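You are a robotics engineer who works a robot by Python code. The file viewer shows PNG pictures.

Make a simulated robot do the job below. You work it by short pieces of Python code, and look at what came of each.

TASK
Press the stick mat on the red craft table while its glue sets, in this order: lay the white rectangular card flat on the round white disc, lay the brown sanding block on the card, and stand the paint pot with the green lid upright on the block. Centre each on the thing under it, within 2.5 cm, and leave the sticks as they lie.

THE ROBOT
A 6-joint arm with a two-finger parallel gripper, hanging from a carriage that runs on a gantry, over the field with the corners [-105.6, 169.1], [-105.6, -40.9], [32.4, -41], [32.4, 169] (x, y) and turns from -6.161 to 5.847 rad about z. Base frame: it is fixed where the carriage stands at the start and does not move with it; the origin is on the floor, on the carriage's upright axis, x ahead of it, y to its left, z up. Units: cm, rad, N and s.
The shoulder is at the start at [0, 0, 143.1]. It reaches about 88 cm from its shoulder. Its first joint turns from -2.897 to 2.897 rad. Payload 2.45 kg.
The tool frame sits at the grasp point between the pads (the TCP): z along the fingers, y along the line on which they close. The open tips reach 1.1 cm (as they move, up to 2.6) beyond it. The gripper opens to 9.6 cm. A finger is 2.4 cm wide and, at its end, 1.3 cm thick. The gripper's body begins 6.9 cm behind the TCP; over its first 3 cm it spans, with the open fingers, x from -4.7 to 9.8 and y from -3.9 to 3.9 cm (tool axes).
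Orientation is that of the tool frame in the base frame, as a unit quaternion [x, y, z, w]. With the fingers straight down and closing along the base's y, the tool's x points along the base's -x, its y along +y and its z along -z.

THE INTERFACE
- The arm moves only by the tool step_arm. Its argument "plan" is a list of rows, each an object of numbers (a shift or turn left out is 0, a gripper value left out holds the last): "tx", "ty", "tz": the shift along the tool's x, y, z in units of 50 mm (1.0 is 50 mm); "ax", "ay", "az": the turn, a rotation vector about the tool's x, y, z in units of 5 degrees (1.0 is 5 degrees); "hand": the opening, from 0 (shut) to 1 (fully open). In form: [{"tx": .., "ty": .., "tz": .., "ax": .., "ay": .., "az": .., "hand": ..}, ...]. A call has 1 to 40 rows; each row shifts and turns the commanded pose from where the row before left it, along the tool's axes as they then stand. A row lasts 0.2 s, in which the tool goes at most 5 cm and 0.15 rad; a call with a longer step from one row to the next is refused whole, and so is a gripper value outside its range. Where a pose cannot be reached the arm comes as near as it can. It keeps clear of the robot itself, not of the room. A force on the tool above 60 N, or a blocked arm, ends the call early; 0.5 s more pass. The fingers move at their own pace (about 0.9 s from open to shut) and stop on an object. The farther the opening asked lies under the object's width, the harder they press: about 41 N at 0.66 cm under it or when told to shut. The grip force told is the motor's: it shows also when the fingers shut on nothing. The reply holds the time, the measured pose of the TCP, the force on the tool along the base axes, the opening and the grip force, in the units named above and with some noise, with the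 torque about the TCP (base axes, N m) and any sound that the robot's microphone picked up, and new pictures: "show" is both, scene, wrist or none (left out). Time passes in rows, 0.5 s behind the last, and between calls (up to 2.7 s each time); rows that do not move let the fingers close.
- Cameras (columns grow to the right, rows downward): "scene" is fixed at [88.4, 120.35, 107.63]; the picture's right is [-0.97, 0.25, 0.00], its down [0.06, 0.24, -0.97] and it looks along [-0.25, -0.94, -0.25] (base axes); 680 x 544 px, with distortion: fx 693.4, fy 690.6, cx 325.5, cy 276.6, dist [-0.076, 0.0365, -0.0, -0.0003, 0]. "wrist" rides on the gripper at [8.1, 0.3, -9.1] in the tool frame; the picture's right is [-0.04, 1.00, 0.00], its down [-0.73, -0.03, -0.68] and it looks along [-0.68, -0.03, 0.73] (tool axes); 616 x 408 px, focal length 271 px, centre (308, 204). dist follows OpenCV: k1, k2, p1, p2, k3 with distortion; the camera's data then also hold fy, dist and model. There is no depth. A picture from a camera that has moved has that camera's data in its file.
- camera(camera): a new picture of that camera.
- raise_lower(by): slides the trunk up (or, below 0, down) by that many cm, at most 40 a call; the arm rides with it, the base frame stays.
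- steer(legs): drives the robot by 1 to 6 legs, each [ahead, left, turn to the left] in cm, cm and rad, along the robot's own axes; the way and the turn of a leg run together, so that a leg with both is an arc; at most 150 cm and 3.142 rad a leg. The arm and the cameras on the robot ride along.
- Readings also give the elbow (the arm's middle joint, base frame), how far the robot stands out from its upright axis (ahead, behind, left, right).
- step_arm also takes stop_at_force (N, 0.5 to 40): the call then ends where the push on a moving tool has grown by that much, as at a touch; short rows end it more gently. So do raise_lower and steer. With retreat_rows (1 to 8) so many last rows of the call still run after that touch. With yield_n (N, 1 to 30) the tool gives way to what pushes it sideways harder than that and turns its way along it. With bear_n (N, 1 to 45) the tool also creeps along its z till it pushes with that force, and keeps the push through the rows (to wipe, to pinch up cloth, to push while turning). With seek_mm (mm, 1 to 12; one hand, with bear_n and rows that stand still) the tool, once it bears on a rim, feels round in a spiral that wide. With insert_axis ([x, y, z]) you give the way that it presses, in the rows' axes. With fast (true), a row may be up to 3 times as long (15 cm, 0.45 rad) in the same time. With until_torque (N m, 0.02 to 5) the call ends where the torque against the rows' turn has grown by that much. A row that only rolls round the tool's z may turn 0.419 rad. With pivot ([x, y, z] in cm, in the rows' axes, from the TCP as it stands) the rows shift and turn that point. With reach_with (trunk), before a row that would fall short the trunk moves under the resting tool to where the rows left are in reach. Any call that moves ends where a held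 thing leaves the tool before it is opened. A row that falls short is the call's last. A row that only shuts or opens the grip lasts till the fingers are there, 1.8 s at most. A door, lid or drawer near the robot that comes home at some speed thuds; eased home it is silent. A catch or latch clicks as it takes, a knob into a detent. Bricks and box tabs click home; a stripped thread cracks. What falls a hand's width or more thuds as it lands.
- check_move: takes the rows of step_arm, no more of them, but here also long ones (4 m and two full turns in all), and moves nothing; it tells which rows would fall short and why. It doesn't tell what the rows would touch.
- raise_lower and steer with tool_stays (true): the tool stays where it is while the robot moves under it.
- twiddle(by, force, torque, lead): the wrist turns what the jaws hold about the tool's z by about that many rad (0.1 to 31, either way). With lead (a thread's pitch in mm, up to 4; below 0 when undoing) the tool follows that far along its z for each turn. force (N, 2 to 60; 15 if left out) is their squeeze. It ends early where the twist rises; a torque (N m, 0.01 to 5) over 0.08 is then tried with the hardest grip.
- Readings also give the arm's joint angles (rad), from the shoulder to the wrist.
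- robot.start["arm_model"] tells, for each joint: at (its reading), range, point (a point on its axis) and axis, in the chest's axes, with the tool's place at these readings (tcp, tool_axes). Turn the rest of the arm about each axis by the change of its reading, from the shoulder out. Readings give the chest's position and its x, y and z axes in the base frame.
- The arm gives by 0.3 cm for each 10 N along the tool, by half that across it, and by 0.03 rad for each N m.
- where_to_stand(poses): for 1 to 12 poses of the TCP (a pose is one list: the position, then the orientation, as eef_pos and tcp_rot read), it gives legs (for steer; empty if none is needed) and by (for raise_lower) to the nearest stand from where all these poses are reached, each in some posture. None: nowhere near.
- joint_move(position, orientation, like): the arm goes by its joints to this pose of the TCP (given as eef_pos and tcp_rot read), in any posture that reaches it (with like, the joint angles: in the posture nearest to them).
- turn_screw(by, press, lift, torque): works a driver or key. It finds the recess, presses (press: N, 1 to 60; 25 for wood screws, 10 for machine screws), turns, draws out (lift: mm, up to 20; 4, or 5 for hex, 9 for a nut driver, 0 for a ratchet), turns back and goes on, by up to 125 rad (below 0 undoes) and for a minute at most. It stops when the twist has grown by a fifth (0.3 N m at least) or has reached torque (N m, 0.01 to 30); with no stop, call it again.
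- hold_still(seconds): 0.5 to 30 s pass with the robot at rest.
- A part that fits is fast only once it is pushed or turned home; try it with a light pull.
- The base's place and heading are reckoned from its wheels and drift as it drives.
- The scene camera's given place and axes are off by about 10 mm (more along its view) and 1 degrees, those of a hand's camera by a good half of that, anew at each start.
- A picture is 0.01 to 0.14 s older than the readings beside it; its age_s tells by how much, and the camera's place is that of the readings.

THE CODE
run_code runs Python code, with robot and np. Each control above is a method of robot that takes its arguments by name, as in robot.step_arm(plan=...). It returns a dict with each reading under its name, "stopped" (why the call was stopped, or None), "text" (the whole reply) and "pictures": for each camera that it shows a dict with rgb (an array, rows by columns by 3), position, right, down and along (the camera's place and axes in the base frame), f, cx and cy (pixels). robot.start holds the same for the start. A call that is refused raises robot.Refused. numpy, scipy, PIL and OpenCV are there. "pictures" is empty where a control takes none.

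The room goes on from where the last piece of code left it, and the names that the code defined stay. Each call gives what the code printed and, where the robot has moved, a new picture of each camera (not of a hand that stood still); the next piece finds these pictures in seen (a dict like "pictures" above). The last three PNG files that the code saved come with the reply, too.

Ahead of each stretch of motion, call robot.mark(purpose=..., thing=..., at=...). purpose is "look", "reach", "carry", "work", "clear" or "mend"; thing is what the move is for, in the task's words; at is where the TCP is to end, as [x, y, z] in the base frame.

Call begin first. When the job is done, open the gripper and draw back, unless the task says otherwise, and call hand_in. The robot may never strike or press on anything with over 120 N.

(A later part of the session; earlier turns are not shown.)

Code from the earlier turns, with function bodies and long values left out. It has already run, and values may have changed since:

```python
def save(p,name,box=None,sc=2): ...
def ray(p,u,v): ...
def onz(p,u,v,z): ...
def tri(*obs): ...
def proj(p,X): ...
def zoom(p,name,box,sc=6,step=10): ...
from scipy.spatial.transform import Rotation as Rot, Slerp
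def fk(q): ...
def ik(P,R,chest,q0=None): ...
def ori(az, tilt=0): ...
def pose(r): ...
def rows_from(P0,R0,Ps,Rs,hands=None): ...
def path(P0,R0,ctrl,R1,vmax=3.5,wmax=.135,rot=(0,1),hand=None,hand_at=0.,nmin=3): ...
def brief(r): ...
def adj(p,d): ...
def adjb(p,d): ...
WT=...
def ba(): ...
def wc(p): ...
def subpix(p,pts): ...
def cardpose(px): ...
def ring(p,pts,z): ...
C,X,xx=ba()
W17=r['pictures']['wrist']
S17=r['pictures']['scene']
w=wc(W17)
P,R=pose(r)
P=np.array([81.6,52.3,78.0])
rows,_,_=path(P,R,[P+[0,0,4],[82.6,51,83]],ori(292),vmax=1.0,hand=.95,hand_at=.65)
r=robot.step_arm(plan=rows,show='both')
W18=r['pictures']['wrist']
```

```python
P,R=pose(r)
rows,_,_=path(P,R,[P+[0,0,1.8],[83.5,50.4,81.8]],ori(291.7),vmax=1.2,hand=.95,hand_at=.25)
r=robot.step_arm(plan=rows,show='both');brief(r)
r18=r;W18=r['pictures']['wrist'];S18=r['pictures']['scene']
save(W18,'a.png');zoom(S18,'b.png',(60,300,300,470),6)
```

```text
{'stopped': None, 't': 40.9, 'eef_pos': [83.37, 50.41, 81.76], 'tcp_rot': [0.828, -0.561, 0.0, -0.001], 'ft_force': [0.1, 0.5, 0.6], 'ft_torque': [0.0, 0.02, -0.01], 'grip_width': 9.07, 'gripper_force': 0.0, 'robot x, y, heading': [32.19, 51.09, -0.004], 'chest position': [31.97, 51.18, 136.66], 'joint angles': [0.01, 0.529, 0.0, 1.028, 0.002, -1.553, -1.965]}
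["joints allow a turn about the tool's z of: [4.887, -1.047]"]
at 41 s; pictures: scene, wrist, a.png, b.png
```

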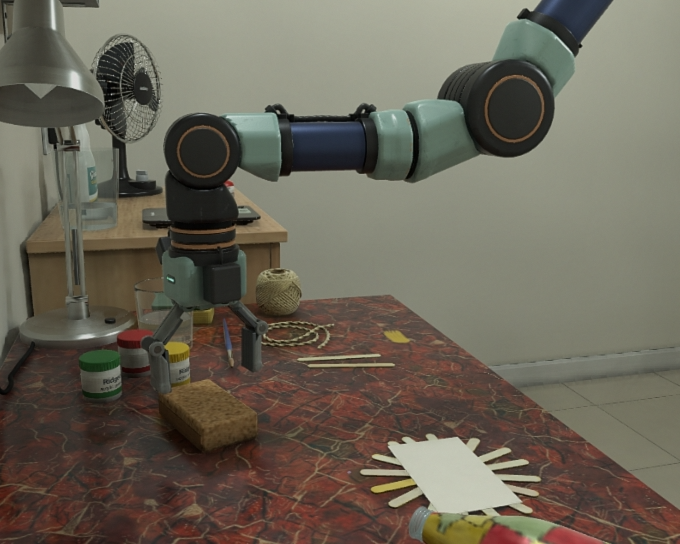

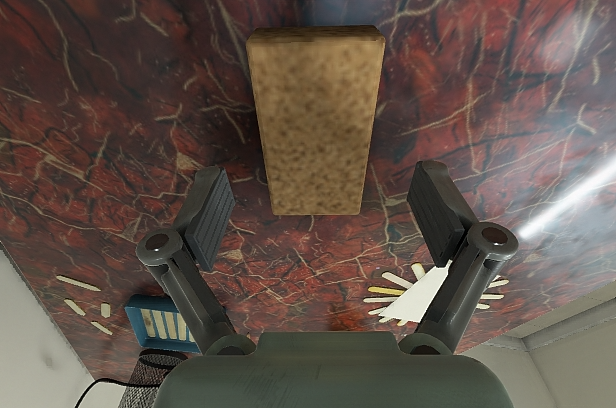

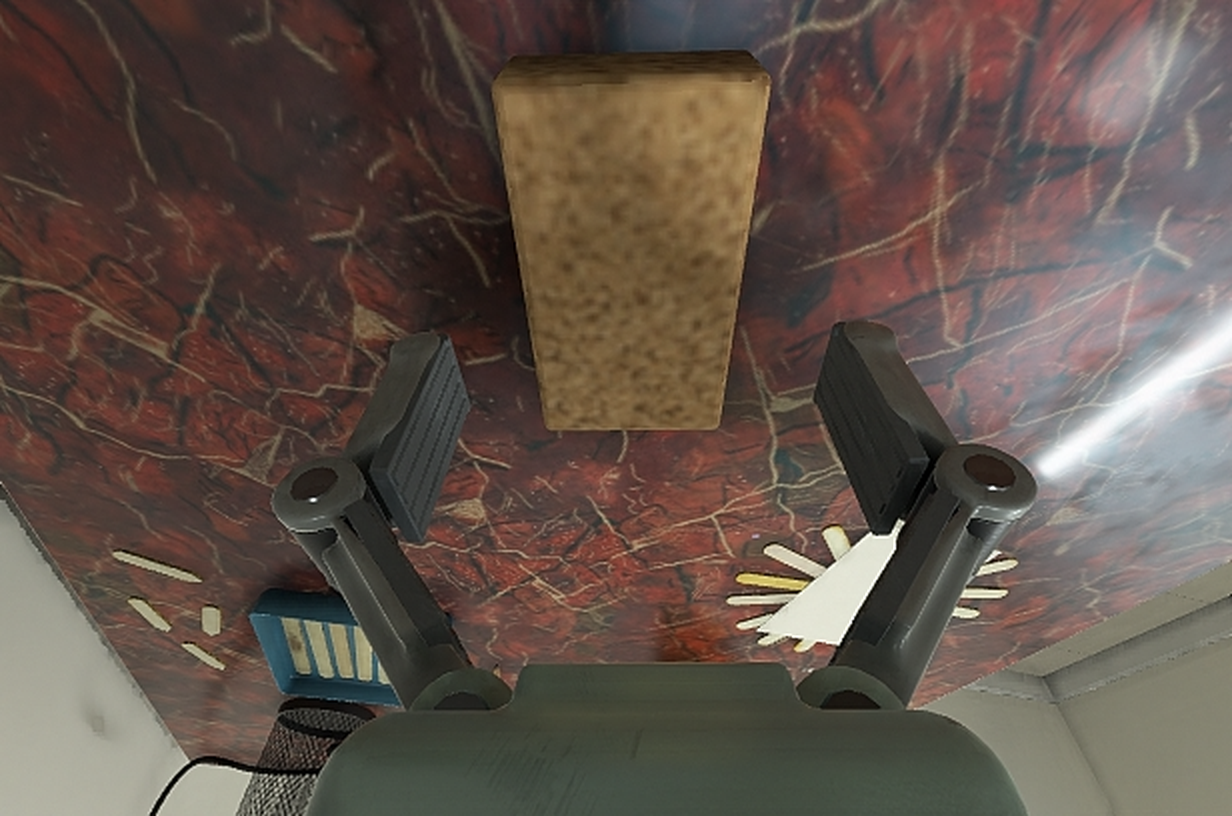

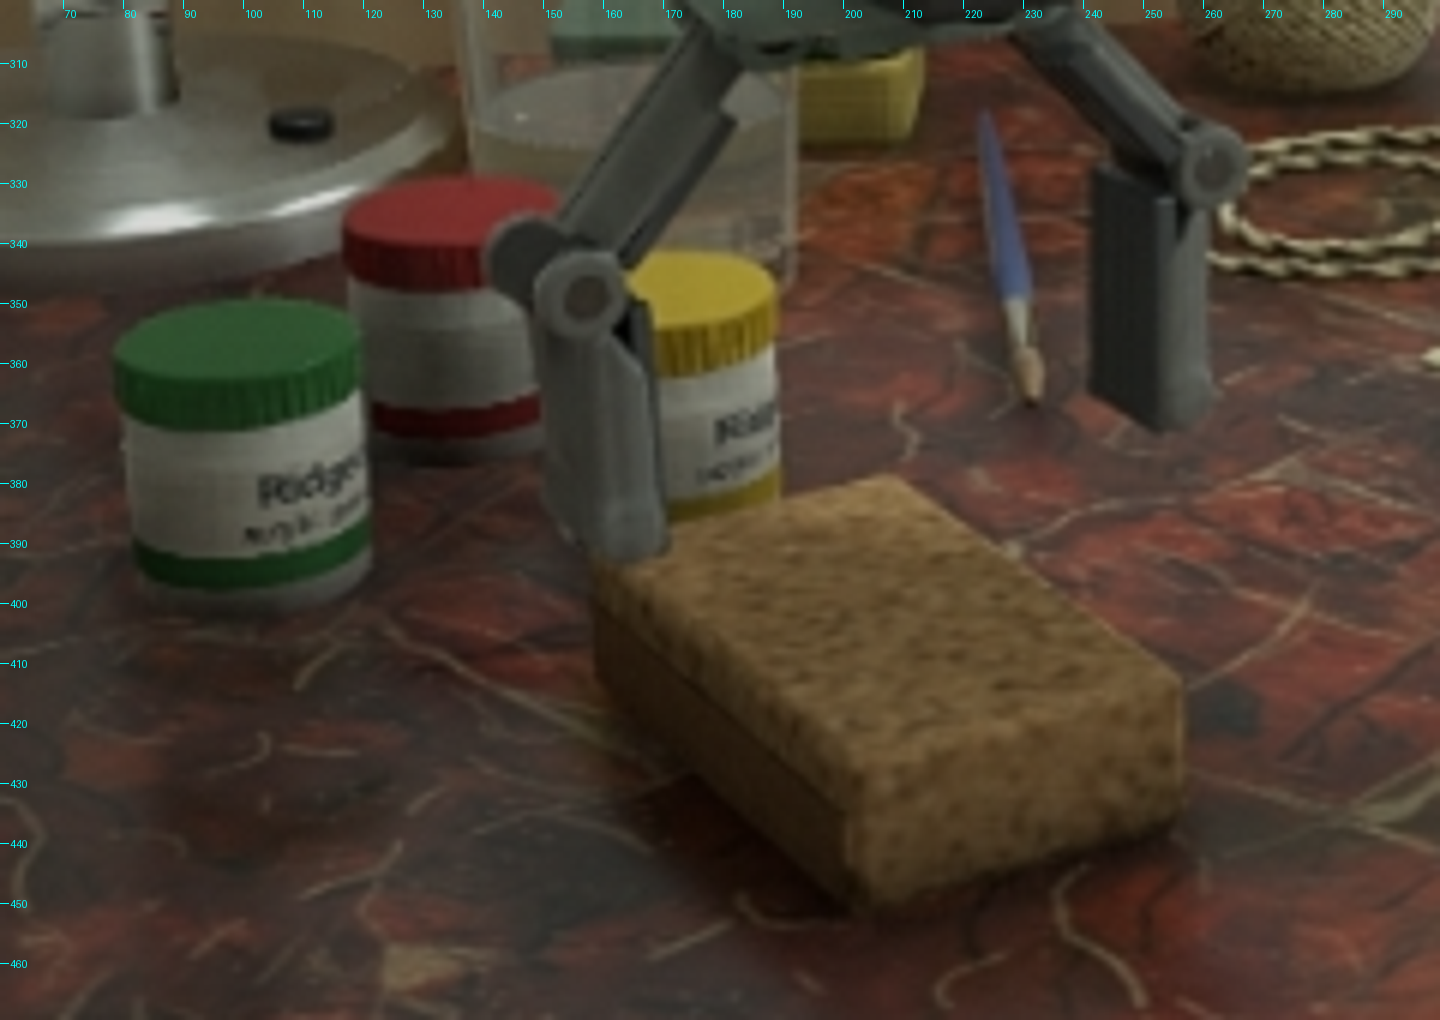

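```python
w=wc(W18)
Q=np.array([onz(w,*q,77.8) for q in [(385.5,35),(245.5,41),(272.5,215.5),(360,214)]]);print(Q.round(2),Q.mean(0));d=Q[0]+Q[1]-Q[2]-Q[3];az=np.degrees(np.arctan2(d[1],d[0]))%360;print(az)
B=Q.mean(0)
robot.mark(purpose='reach',thing='brown sanding block',at=[B[0],B[1],78.1])
P,R=pose(r)
rows,_,_=path(P,R,[[B[0],B[1],80.3],[B[0],B[1],78.1]],ori(az),vmax=.9)
r=robot.step_arm(plan=rows,stop_at_force=4);brief(r)
if not r['stopped']:
    r=robot.step_arm(plan=[{'hand':.585}],show='both');brief(r)
    r19=r;W19=r['pictures']['wrist']
```

```text
[[82.89 43.86 77.8 ]
 [88.42 46.05 77.8 ]
 [84.7  56.09 77.8 ]
 [79.04 53.86 77.8 ]] [83.76226633 49.96589479 77.8       ]
290.7143723921714
{'stopped': None, 't': 43.0, 'eef_pos': [83.79, 49.84, 77.94], 'tcp_rot': [0.823, -0.569, 0.002, 0.003], 'ft_force': [-0.3, -0.5, 1.1], 'ft_torque': [-0.03, 0.02, -0.01], 'grip_width': 9.07, 'gripper_force': 0.0, 'robot x, y, heading': [32.19, 51.09, -0.004], 'chest position': [31.96, 51.18, 136.66], 'joint angles': [0.016, 0.583, 0.0, 0.812, -0.007, -1.396, -1.953]}
["joints allow a turn about the tool's z of: [4.887, -1.047]"]
{'stopped': None, 't': 44.4, 'eef_pos': [83.8, 49.85, 77.95], 'tcp_rot': [0.823, -0.569, 0.002, 0.003], 'ft_force': [0.0, -0.9, 0.6], 'ft_torque': [0.03, -0.02, 0.01], 'grip_width': 6.22, 'gripper_force': 25.0, 'robot x, y, heading': [32.19, 51.09, -0.004], 'chest position': [31.97, 51.18, 136.66], 'joint angles': [0.016, 0.583, 0.0, 0.813, -0.007, -1.396, -1.953]}
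['mean force: [-0.2, -0.04, -0.01]', "joints allow a turn about the tool's z of: [4.887, -1.047]"]
at 44 s; pictures: scene, wrist
```

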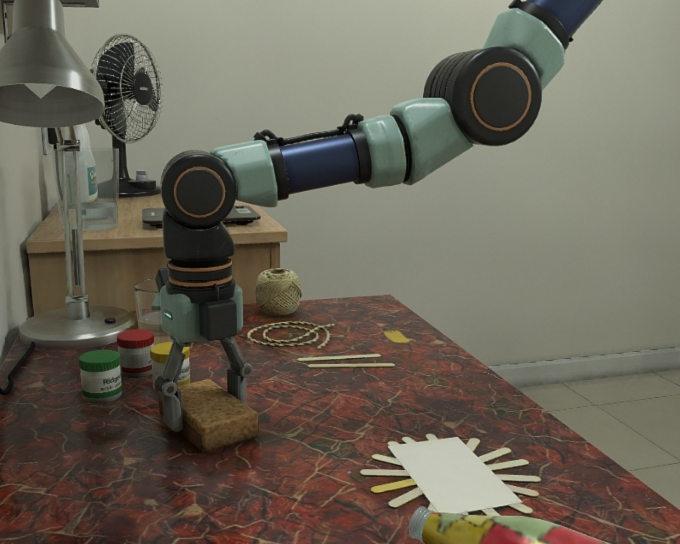

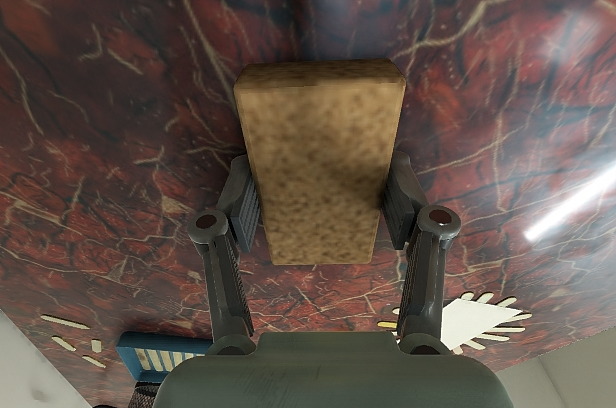

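```python
robot.mark(purpose='carry',thing='brown sanding block',at=[63.1,65.65,78.25])
P,R=pose(r)
rows,_,_=path(P,R,[P+[0,0,5],[63.1,65.65,83.5],[63.1,65.65,79.4]],ori(270.6),vmax=3.0,rot=(.1,.9))
print(robot.check_move(plan=rows)['text'])
r=robot.step_arm(plan=rows,show='both');brief(r)
r20=r;W20=r['pictures']['wrist'];S20=r['pictures']['scene']
save(W20,'a.png');zoom(S20,'b.png',(340,370,560,530),6)
```

```text
every row is in reach
{'stopped': None, 't': 47.3, 'eef_pos': [63.27, 65.65, 79.52], 'tcp_rot': [0.709, -0.705, -0.001, -0.001], 'ft_force': [0.3, 0.3, -0.4], 'ft_torque': [-0.03, 0.0, -0.01], 'grip_width': 6.22, 'gripper_force': 24.2, 'robot x, y, heading': [32.19, 51.09, -0.004], 'chest position': [31.96, 51.18, 136.66], 'joint angles': [-0.443, 0.002, 0.0, 1.703, 0.002, -1.705, -1.141]}
["joints allow a turn about the tool's z of: [4.014, -1.745]"]
at 47 s; pictures: scene, wrist, a.png, b.png
```

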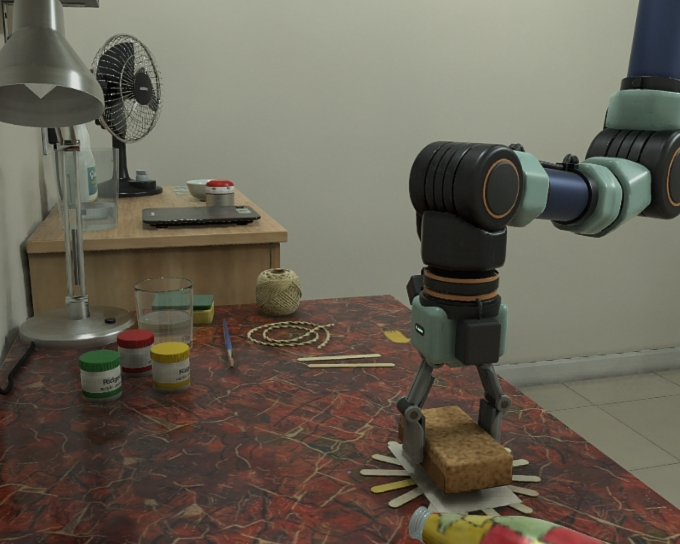

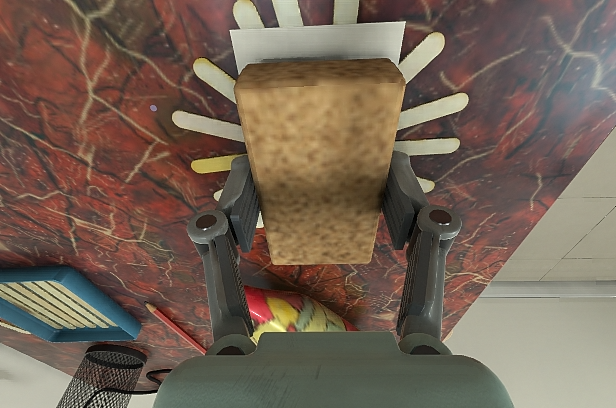

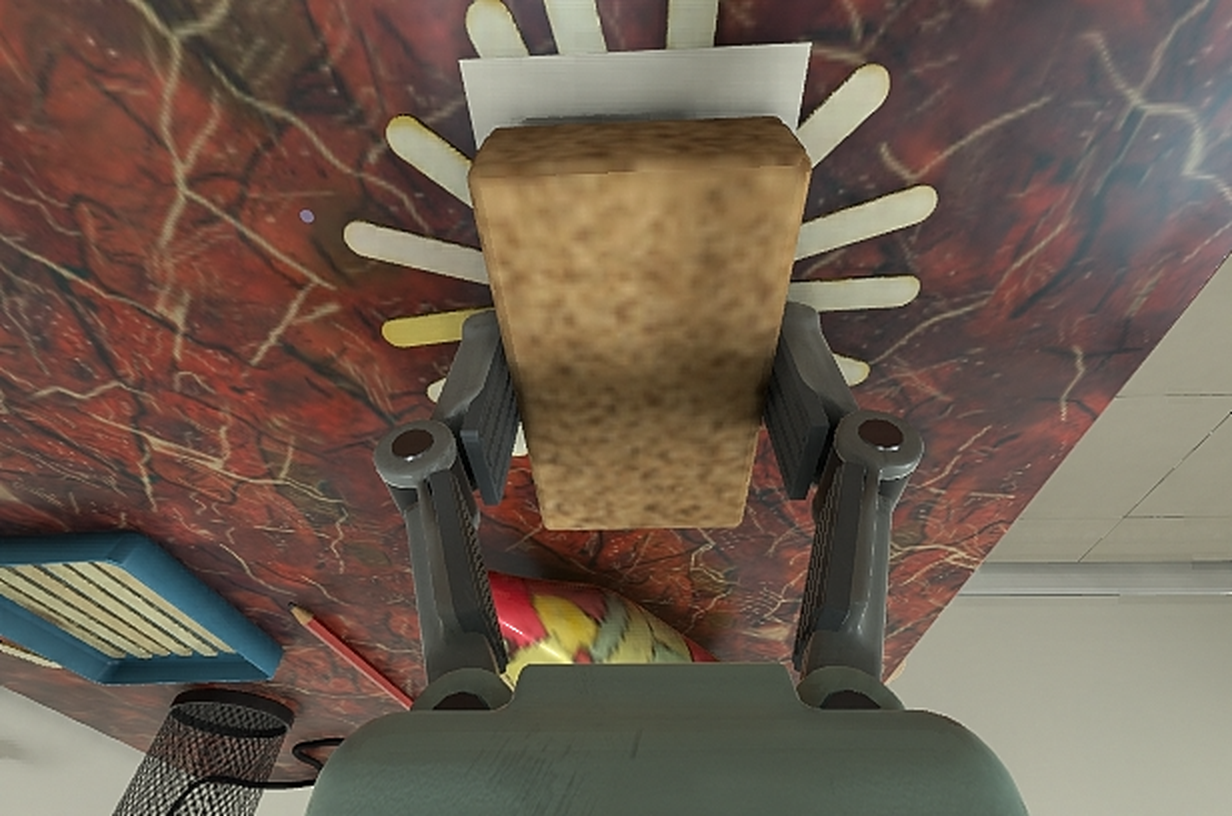

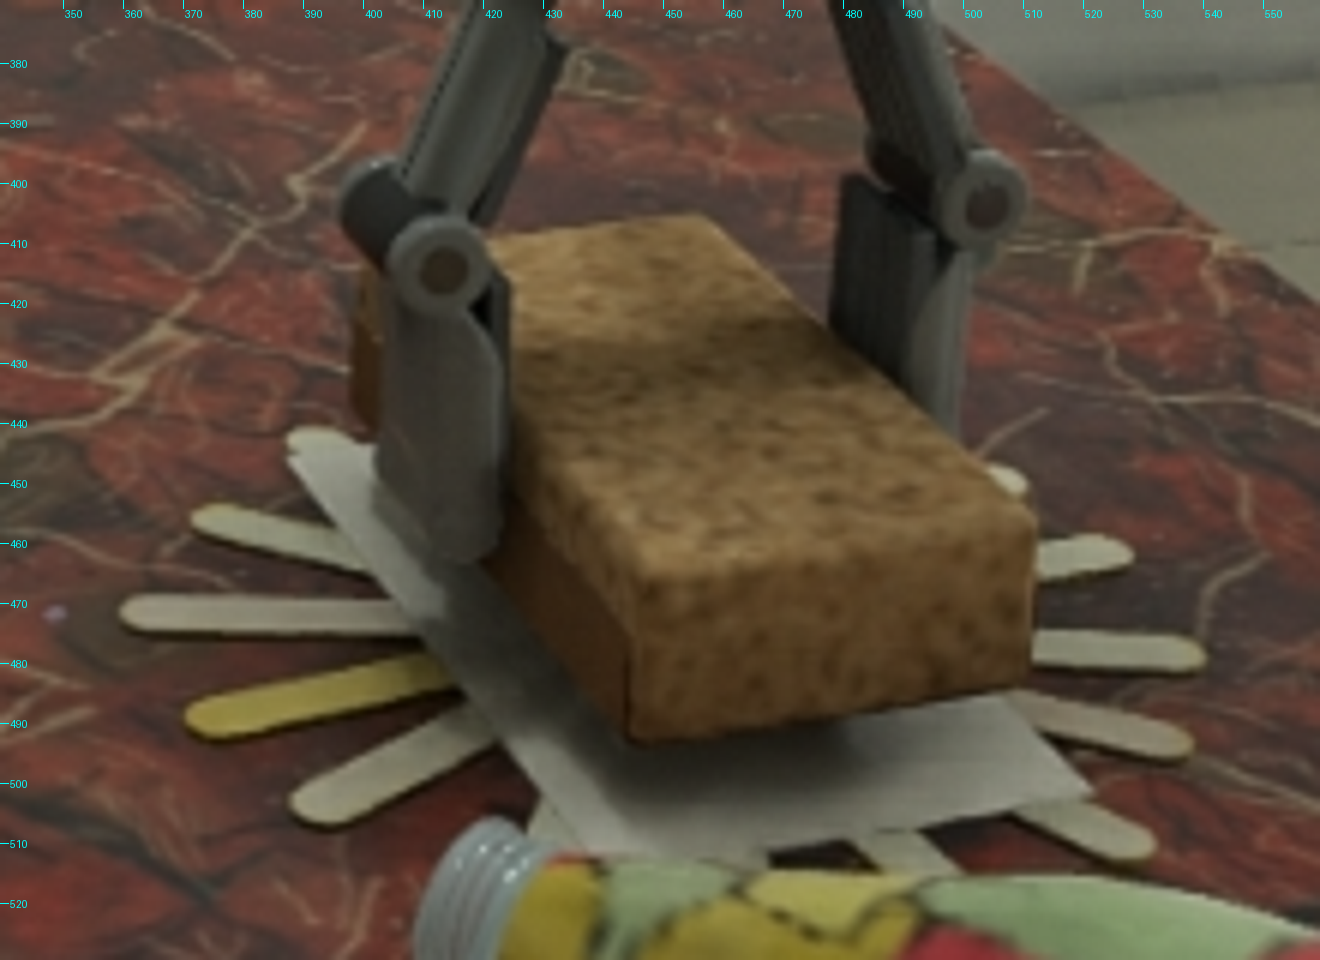

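```python
w=wc(W20);print([onz(w,*q,75.3).round(2) for q in [(229.5,29.5),(406,21)]])
r=robot.step_arm(plan=[{'tz':.07,'ty':.005}]*2+[{'tz':.025}]*7,stop_at_force=3,show='both');brief(r)
r21=r;S21=r['pictures']['scene'];zoom(S21,'b.png',(340,370,560,530),6)
```

```text
[array([66.87, 59.4 , 75.3 ]), array([59.39, 59.34, 75.3 ])]
{'stopped': "stopped in row 9: the force on the tool changed by as much as was asked; the commanded pose now lies on the row's line, as far along as the tool got", 't': 49.6, 'eef_pos': [63.14, 65.6, 78.33], 'tcp_rot': [0.709, -0.705, 0.0, 0.0], 'ft_force': [0.5, 0.6, 1.0], 'ft_torque': [0.0, 0.03, 0.0], 'grip_width': 6.22, 'gripper_force': 24.3, 'robot x, y, heading': [32.19, 51.09, -0.004], 'chest position': [31.97, 51.19, 136.65], 'joint angles': [-0.443, 0.002, 0.0, 1.663, 0.0, -1.665, -1.141]}
["joints allow a turn about the tool's z of: [4.014, -1.745]", "stopped in row 9: the force on the tool changed by as much as was asked; the commanded pose now lies on the row's line, as far along as the tool got"]
at 50 s; pictures: scene, wrist, b.png
```

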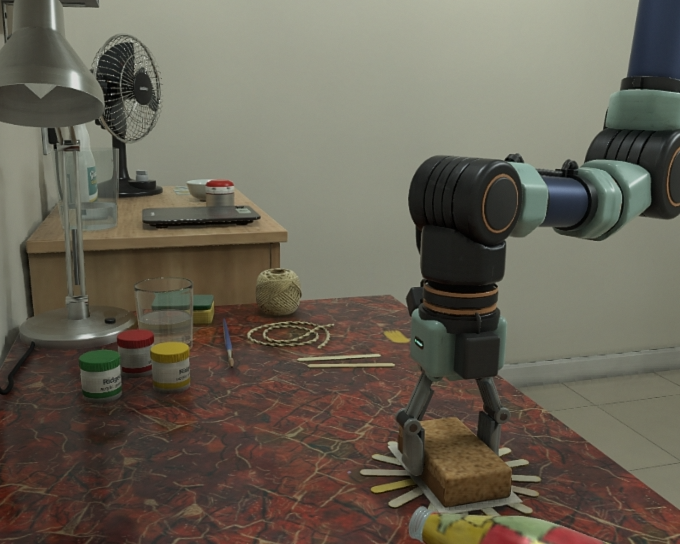

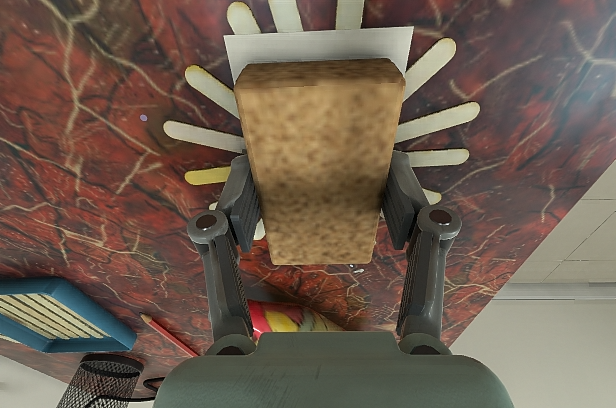

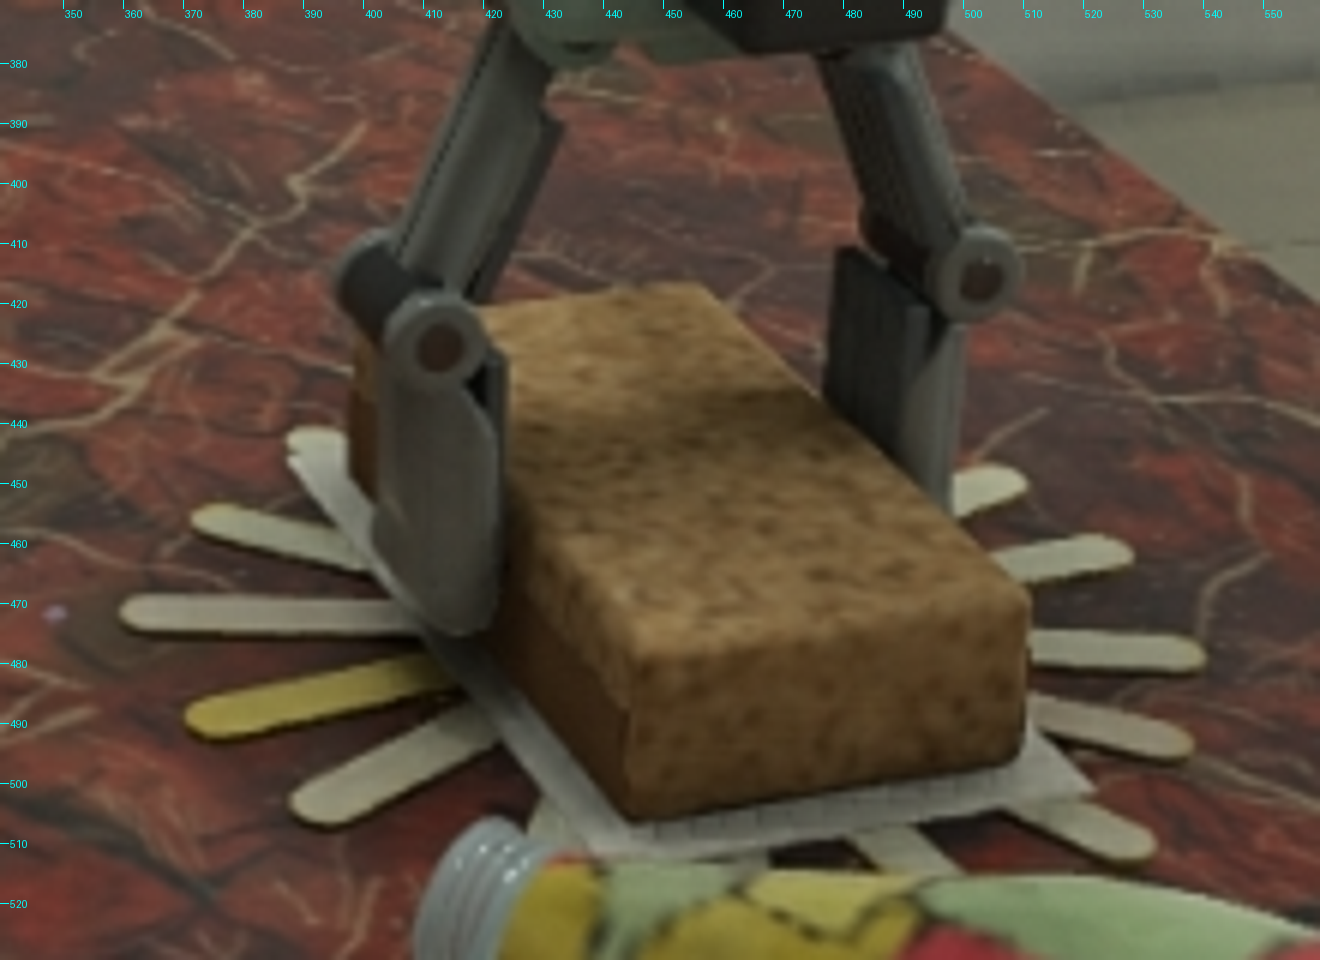

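```python
print('lamp post',tri((C['S'],77,298),(C['W1'],254,297)),'glass',tri((C['S'],163.5,285),(C['W1'],301.5,287)))
for d in (65,75,85,95):
    o,rr=ray(C['S'],41,104);print(d,(o+rr*d).round(1),(o+ray(C['S'],104,104)[1]*d).round(1),(o+ray(C['S'],45,126)[1]*(d+6)).round(1))
print('lid',ring(C['S'],[(78.5,358),(119.5,354),(100,349),(99,362.5)],79.82))
G=np.array([94.75,39.25]);CY={'yel':(86.72,38.35,2.3,79.9),'red':(90.75,32.3,2.3,79.9),'glass':(87.7,24,4,84)}
def box(x,y,z):
    g=[np.linspace(a,b,max(2,int((b-a)/.4)+1)) for a,b in(x,y,z)];return np.stack(np.meshgrid(*g),-1).reshape(-1,3)
def handpts(wd):
    tip=2.6-5.5+np.sqrt(5.5**2-(wd/2-1.025)**2);h=wd/2
    f=np.r_[box((-1.2,1.2),(h,h+1.3),(tip-4.6,tip)),box((-1.4,1.4),(h+.4,h+1.85),(tip-5.4,tip-3.9)),box((-1.2,1.2),(2,h+1.3),(-7,tip-5))]
    return np.r_[f,f*[1,-1,1],box((-4.7,4),(-3.9,3.9),(-13,-6.9)),box((4,10.5),(-2,2),(-12,-7))]
def clr(P,R,wd,cy):
    Q=handpts(wd)@R.T+P
    return {k:round(float(np.min(np.hypot(np.maximum(0,np.hypot(Q[:,0]-c[0],Q[:,1]-c[1])-c[2]),np.maximum(0,Q[:,2]-c[3])))),1) for k,c in cy.items()}
for az in (320,330,340):
  for t in (30,35):
    Rg=ori(az,t);Pg=np.r_[G,78.1]-Rg[:,2]*.6
    print(az,t,clr(Pg,Rg,6.5,CY),ik(Pg,Rg,np.array([32,51.2,131.6]),[0,.5,0,1.,0,-1.2,-2.3]))
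for az in (270,290,310):
    print(az,ik(np.array([63.1,65.8,85]),ori(az,33),np.array([32,51.2,131.6]),[-.8,.2,0,1.6,-.5,-1.6,-1.3]))
```

```text
lamp post (array([99.02, 13.01, 79.3 ]), [0.62, 0.62]) glass (array([86.64, 23.94, 83.72]), [0.19, 0.19])
65 [ 96.9  53.3 107.9] [ 91.7  52.8 107.9] [ 97.4  47.3 105.9]
75 [ 98.2  43.4 108. ] [ 92.2  42.9 107.9] [ 98.7  37.4 105.7]
85 [ 99.4  33.5 108. ] [ 92.6  32.9 108. ] [ 99.9  27.5 105.4]
95 [100.7  23.6 108.1] [ 93.1  22.9 108.1] [101.2  17.6 105.2]
lid [94.68 39.32  2.29]
320 30 {'yel': 0.6, 'red': 1.0, 'glass': 7.9} (array([ 0.09,  0.67, -0.  ,  0.75, -0.35, -1.01, -2.4 ]), 0.0, [array([ 56.6,  49.1, 106. ]), array([86. , 46.6, 97.8])])
320 35 {'yel': 0.3, 'red': 1.0, 'glass': 7.9} (array([ 0.07,  0.61,  0.  ,  0.82, -0.43, -0.96, -2.35]), 0.0, [array([ 55.3,  49.6, 104.7]), array([84.7, 47.6, 96.7])])
330 30 {'yel': 1.4, 'red': 0.9, 'glass': 7.7} (array([ 0.12,  0.62,  0.  ,  0.84, -0.24, -0.98, -2.65]), 0.0, [array([ 55.3,  48.4, 104.8]), array([84.9, 44.9, 97.8])])
330 35 {'yel': 1.0, 'red': 0.9, 'glass': 7.8} (array([ 0.1 ,  0.56,  0.  ,  0.91, -0.3 , -0.92, -2.61]), 0.0, [array([ 53.8,  48.9, 103.5]), array([83.4, 45.8, 96.7])])
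340 30 {'yel': 2.0, 'red': 0.5, 'glass': 7.6} (array([ 0.15,  0.59, -0.  ,  0.89, -0.12, -0.97, -2.9 ]), 0.0, [array([ 54.5,  47.7, 104.2]), array([84.1, 43.2, 97.8])])
340 35 {'yel': 1.6, 'red': 0.5, 'glass': 7.6} (array([ 0.15,  0.53, -0.  ,  0.96, -0.15, -0.89, -2.88]), 0.0, [array([ 52.8,  48.1, 102.9]), array([82.5, 43.7, 96.7])])
270 (array([-0.71,  0.21,  0.  ,  1.67, -0.54, -2.21, -1.12]), 0.0, [array([40.3, 58.3, 97.7]), array([ 63.1,  77.9, 103.6])])
290 (array([-0.77,  0.11,  0.  ,  1.8 , -0.61, -2.08, -1.41]), 0.0, [array([37.5, 56.4, 96.8]), array([ 59. ,  77.1, 103.6])])
310 (array([-0.8 ,  0.  ,  0.  ,  1.93, -0.62, -1.93, -1.7 ]), 0.0, [array([34.6, 53.8, 96.2]), array([ 55.3,  75. , 103.6])])
at 50 s; pictures: none, as the robot has not moved
```

```python
Rg=ori(328,32);Pg=np.r_[G,78.1]-Rg[:,2]*.6;Pp=Pg-Rg[:,2]*7
P,R=pose(r)
Rm=Slerp([0,1],Rot.from_matrix([R,Rg]))(.5).as_matrix();Pm=np.array([74.5,56,85.3])
print(ik(Pm,Rm,np.array([32,51.2,131.6]),[-.3,.2,0,1.6,-.3,-1.6,-1.5]),Pg,Pp)
robot.mark(purpose='clear',thing='brown sanding block',at=Pm.tolist())
r=robot.step_arm(plan=[{'hand':.82}]);brief(r)
P,R=pose(r)
rows,_,_=path(P,R,[P+[0,0,3.5],P+[0,0,7],Pm],Rm,vmax=2.8,rot=(.22,1),hand=.68,hand_at=.6)
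r=robot.step_arm(plan=rows);brief(r)
robot.mark(purpose='reach',thing='paint pot with the green lid',at=Pg.round(1).tolist())
r=robot.raise_lower(by=-5,tool_stays=True);brief(r)
```

```text
(array([-0.24,  0.18, -0.  ,  1.81, -0.26, -1.84, -1.92]), 0.0, [array([41.8, 53.6, 97.5]), array([ 70.2,  60.6, 106.5])]) [94.48036179 39.41848866 78.60882886] [91.33458262 41.38418964 84.54516553]
{'stopped': None, 't': 50.4, 'eef_pos': [63.14, 65.6, 78.33], 'tcp_rot': [0.709, -0.705, 0.0, 0.0], 'ft_force': [-0.9, -0.6, -0.7], 'ft_torque': [0.02, -0.02, 0.0], 'grip_width': 7.88, 'gripper_force': 0.0, 'robot x, y, heading': [32.19, 51.09, -0.004], 'chest position': [31.97, 51.18, 136.66], 'joint angles': [-0.443, 0.002, 0.0, 1.663, 0.0, -1.665, -1.141]}
['mean force: [0.15, 0.35, 0.27]', "joints allow a turn about the tool's z of: [4.014, -1.745]"]
{'stopped': None, 't': 52.8, 'eef_pos': [74.56, 56.19, 85.36], 'tcp_rot': [0.853, -0.503, 0.134, 0.038], 'ft_force': [-1.0, -0.6, -0.5], 'ft_torque': [-0.02, -0.01, 0.01], 'grip_width': 6.49, 'gripper_force': 0.0, 'robot x, y, heading': [32.19, 51.09, -0.004], 'chest position': [31.97, 51.18, 136.66], 'joint angles': [-0.248, 0.154, 0.0, 1.679, -0.246, -1.686, -1.881]}
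["joints allow a turn about the tool's z of: [4.887, -1.047]"]
{'stopped': None, 't': 54.2, 'eef_pos': [74.6, 56.12, 85.43], 'tcp_rot': [0.853, -0.503, 0.136, 0.037], 'ft_force': [0.7, 0.3, -0.1], 'ft_torque': [0.02, 0.02, -0.01], 'grip_width': 6.49, 'gripper_force': 0.1, 'robot x, y, heading': [32.19, 51.09, -0.004], 'chest position': [32.06, 51.19, 131.68], 'joint angles': [-0.25, 0.185, 0.0, 1.805, -0.255, -1.836, -1.918]}
at 54 s; pictures: scene, wrist
```

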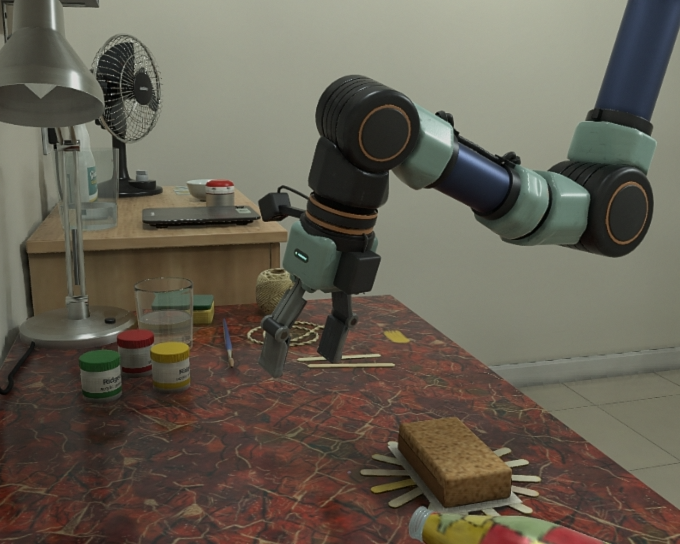

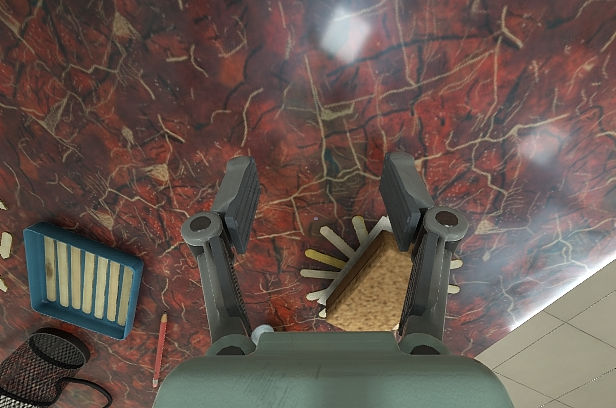

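```python
S22=seen['scene']
P,R=pose(r)
rows,Ps,Rs=path(P,R,[Pp],Rg,vmax=2.4,rot=(0,.85))
print(robot.check_move(plan=rows)['text'],min(min(clr(p,q,6.5,{**CY,'g':(*G,2.3,79.9)}).values()) for p,q in zip(Ps,Rs)))
r=robot.step_arm(plan=rows,show='both');brief(r)
r23=r;W23=r['pictures']['wrist'];S23=r['pictures']['scene']
save(W23,'a.png')
```

```text
every row is in reach 2.2
{'stopped': None, 't': 56.9, 'eef_pos': [91.36, 41.38, 84.48], 'tcp_rot': [0.924, -0.265, 0.266, 0.075], 'ft_force': [-0.5, 0.3, 0.2], 'ft_torque': [0.0, 0.01, 0.02], 'grip_width': 6.49, 'gripper_force': 0.1, 'robot x, y, heading': [32.19, 51.09, -0.004], 'chest position': [32.07, 51.19, 131.69], 'joint angles': [0.066, 0.454, 0.0, 1.293, -0.262, -1.253, -2.635]}
["joints allow a turn about the tool's z of: [5.585, -0.349]"]
at 57 s; pictures: scene, wrist, a.png
```

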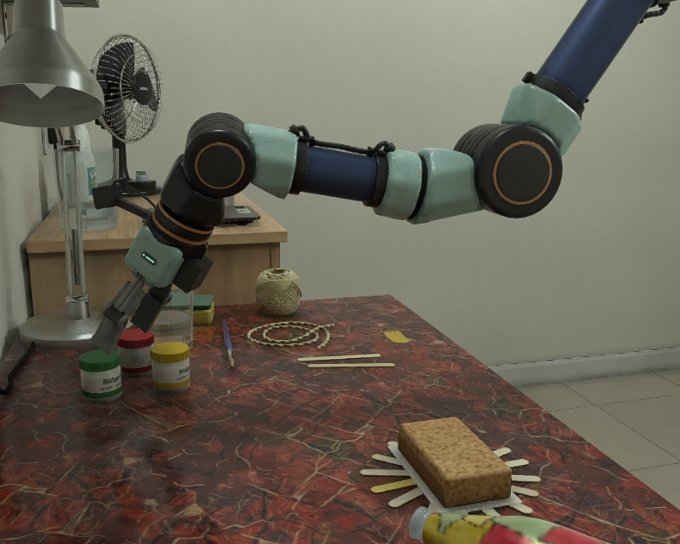

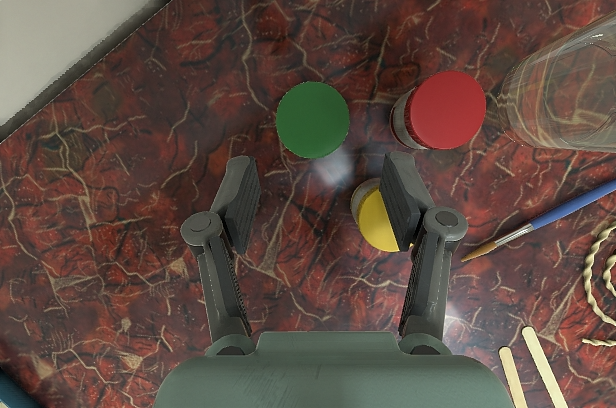

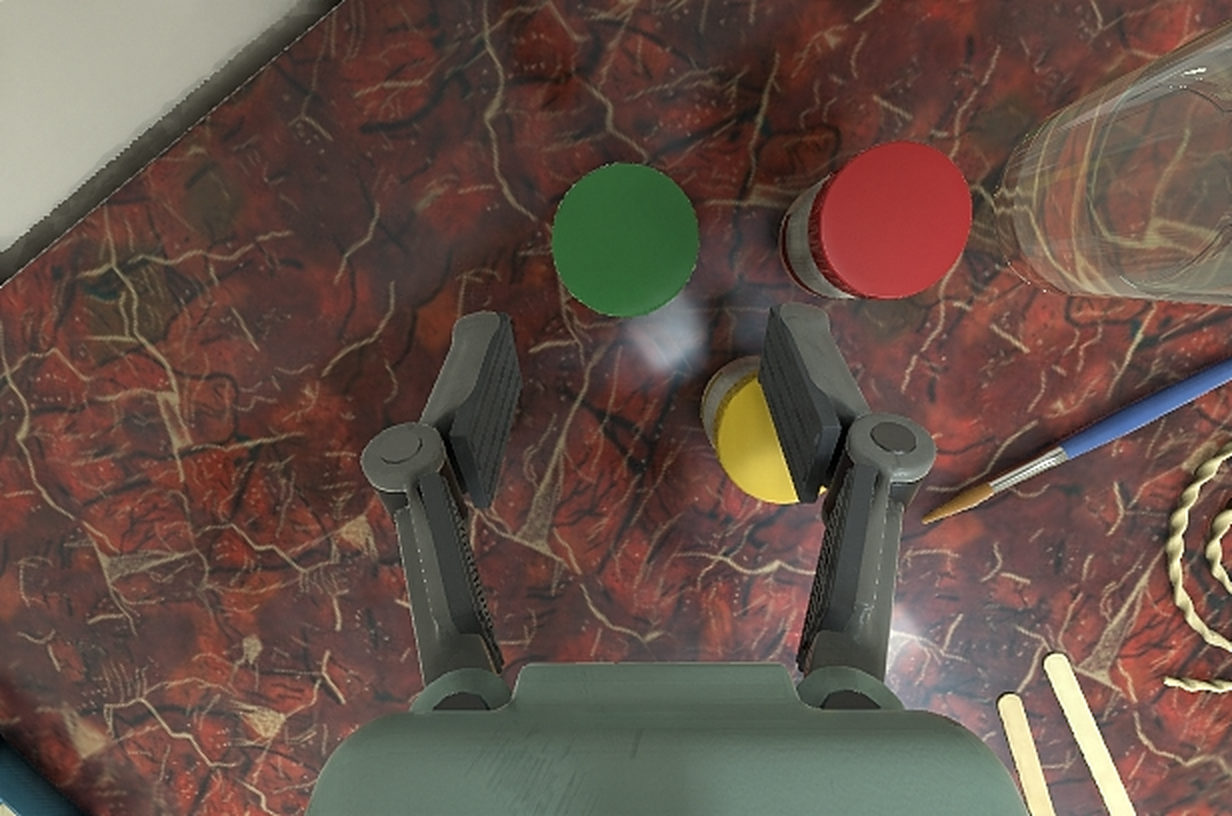

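```python
w=wc(W23)
g=ring(w,[(276,120),(349.5,119),(312.5,81),(313,158.5)],79.8);rd=ring(w,[(410,111),(486,106),(452,70),(444,149.5)],79.8);ye=ring(w,[(358,219),(365,197),(370,241),(392,251.5)],79.8)
print(g,rd,ye)
G=g[:2];CY['red']=(*rd[:2],2.3,79.9)
Pg=np.r_[G,78.1]-Rg[:,2]*.6
P,R=pose(r);P=(P+W23['position']-R@WT['position'])/2
rows,Ps,Rs=path(P,R,[Pg-Rg[:,2]*5,Pg],Rg,vmax=.9)
cl=min(min(clr(p,q,6.5,CY).values()) for p,q in zip(Ps,Rs));print(cl,Pg)
if cl>=.6 and np.linalg.norm(G-[94.75,39.25])<.8:
    robot.mark(purpose='reach',thing='paint pot with the green lid',at=Pg.round(1).tolist())
    r=robot.step_arm(plan=rows,stop_at_force=3,show='both');brief(r)
    W24=r['pictures']['wrist'];save(W24,'a.png',sc=1)
    if not r['stopped']:
        r=robot.step_arm(plan=[{'hand':.42}],show='both');brief(r)
        r25=r;W25=r['pictures']['wrist'];S25=r['pictures']['scene'];zoom(S25,'b.png',(50,280,230,420),7)
```

```text
[94.97 39.51  2.25] [90.97 32.54  2.23] [87.07 38.27  2.42]
1.0 [94.70036179 39.67848866 78.60882886]
{'stopped': None, 't': 60.4, 'eef_pos': [94.45, 39.61, 78.57], 'tcp_rot': [0.924, -0.265, 0.266, 0.075], 'ft_force': [0.3, -0.4, -0.6], 'ft_torque': [-0.01, 0.0, 0.06], 'grip_width': 6.49, 'gripper_force': 0.0, 'robot x, y, heading': [32.19, 51.09, -0.004], 'chest position': [32.06, 51.19, 131.69], 'joint angles': [0.096, 0.6, 0.0, 0.853, -0.288, -0.962, -2.578]}
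["joints allow a turn about the tool's z of: [5.585, -0.349]"]
{'stopped': None, 't': 61.5, 'eef_pos': [94.45, 39.63, 78.57], 'tcp_rot': [0.924, -0.264, 0.265, 0.079], 'ft_force': [-1.5, -0.1, 0.1], 'ft_torque': [-0.01, 0.0, 0.01], 'grip_width': 4.48, 'gripper_force': 19.9, 'robot x, y, heading': [32.19, 51.09, -0.004], 'chest position': [32.06, 51.19, 131.69], 'joint angles': [0.093, 0.602, 0.0, 0.848, -0.298, -0.962, -2.571]}
['mean force: [-0.06, -0.17, -0.24]', "joints allow a turn about the tool's z of: [5.585, -0.349]"]
at 61 s; pictures: scene, wrist, a.png, b.png
```

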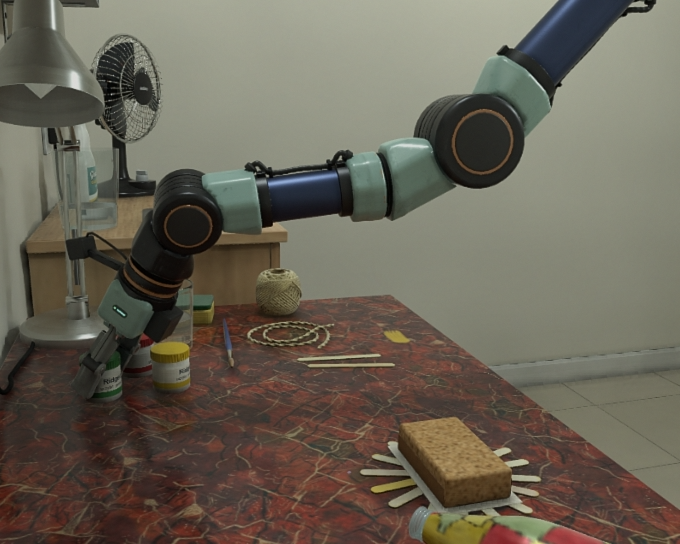

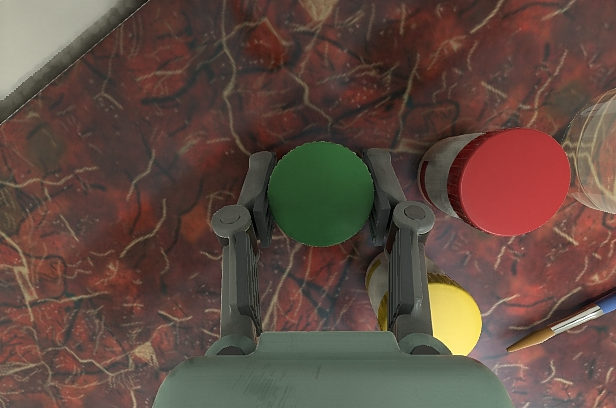

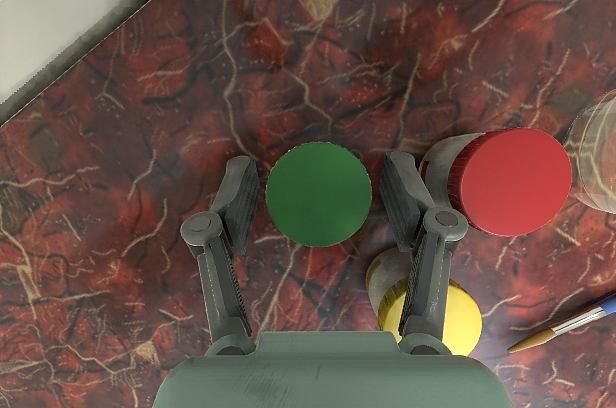

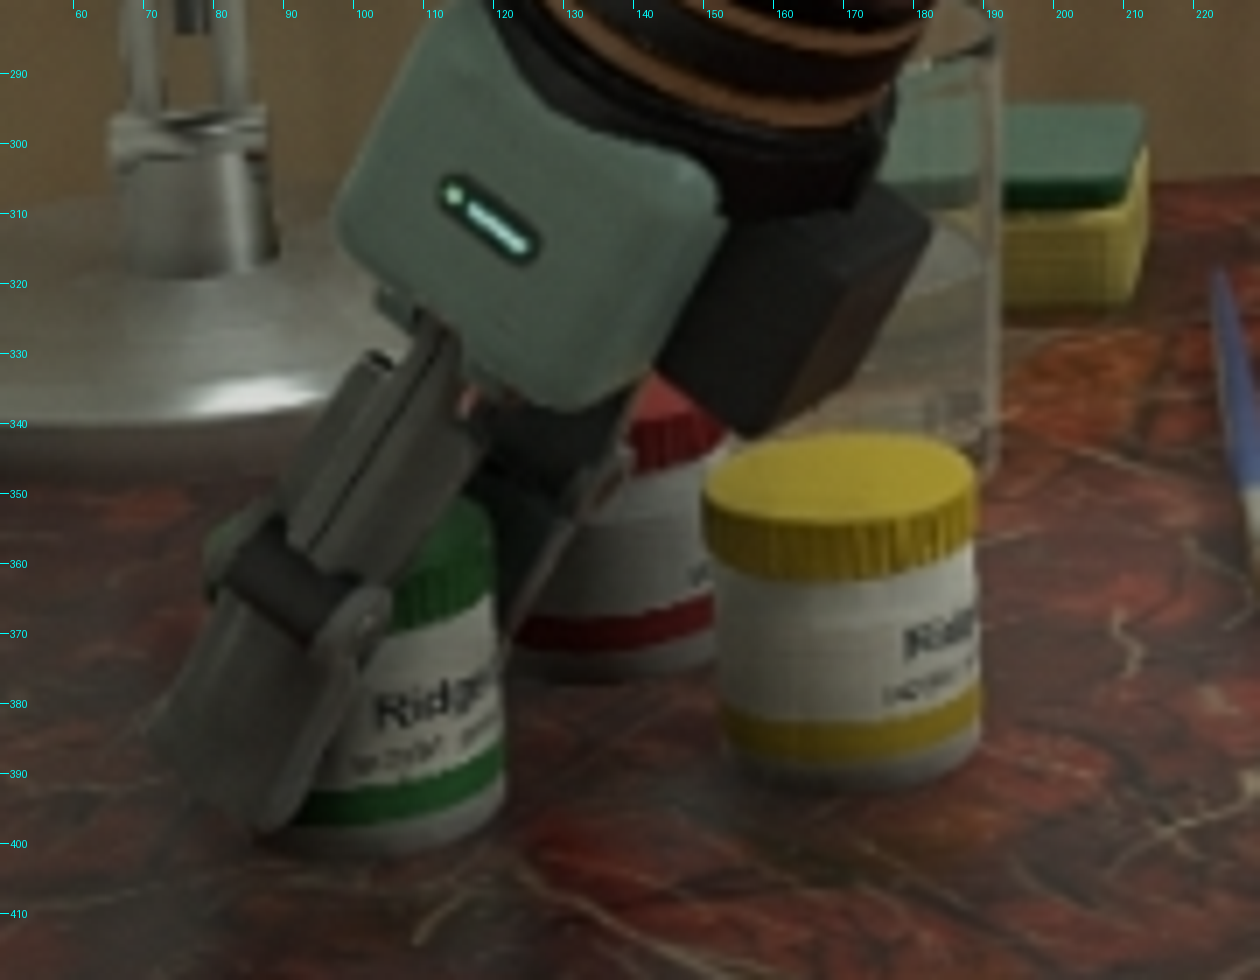

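```python
P,R=pose(r);w=wc(W25)
g=ring(w,[(268,194),(374,192),(321,141),(321,247)],79.8);off=g[:2]-(W25['position']-R@WT['position'])[:2];print(g,off)
T=np.r_[np.array([63.12,65.72])-off,78.57+3.18]
robot.mark(purpose='carry',thing='paint pot with the green lid',at=T.round(1).tolist())
rows,Ps,Rs=path(P,R,[P+[-.3,.6,2.5],P+[-3,7,6],T+[0,0,3.8],T+[0,0,1.2]],ori(326,32),vmax=2.8,rot=(.2,.9))
cm=robot.check_move(plan=rows)['text'];cl=min(min(clr(p,q,4.5,CY).values()) for p,q in zip(Ps,Rs));cp=min(np.linalg.norm(p[:2]+off-[86.95,38.5])-4.6 for p in Ps);print(cm,cl,cp,len(rows))
if cm.startswith('every') and cl>.8 and cp>1.5:
    r=robot.step_arm(plan=rows,show='both');brief(r)
    r26=r;W26=r['pictures']['wrist'];S26=r['pictures']['scene'];save(W26,'a.png');zoom(S26,'b.png',(340,340,560,530),6)
```

```text
[94.96 39.25  2.23] [ 0.42705066 -0.25137647]
every row is in reach 1.2 3.032120657616894 21
{'stopped': None, 't': 66.1, 'eef_pos': [62.86, 66.13, 83.11], 'tcp_rot': [0.919, -0.283, 0.262, 0.079], 'ft_force': [0.9, 1.1, -0.5], 'ft_torque': [0.03, -0.01, -0.02], 'grip_width': 4.48, 'gripper_force': 19.8, 'robot x, y, heading': [32.19, 51.09, -0.004], 'chest position': [32.06, 51.19, 131.69], 'joint angles': [-0.796, -0.101, 0.0, 1.981, -0.552, -1.737, -1.887]}
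["joints allow a turn about the tool's z of: [4.887, -1.047]"]
at 66 s; pictures: scene, wrist, a.png, b.png
```

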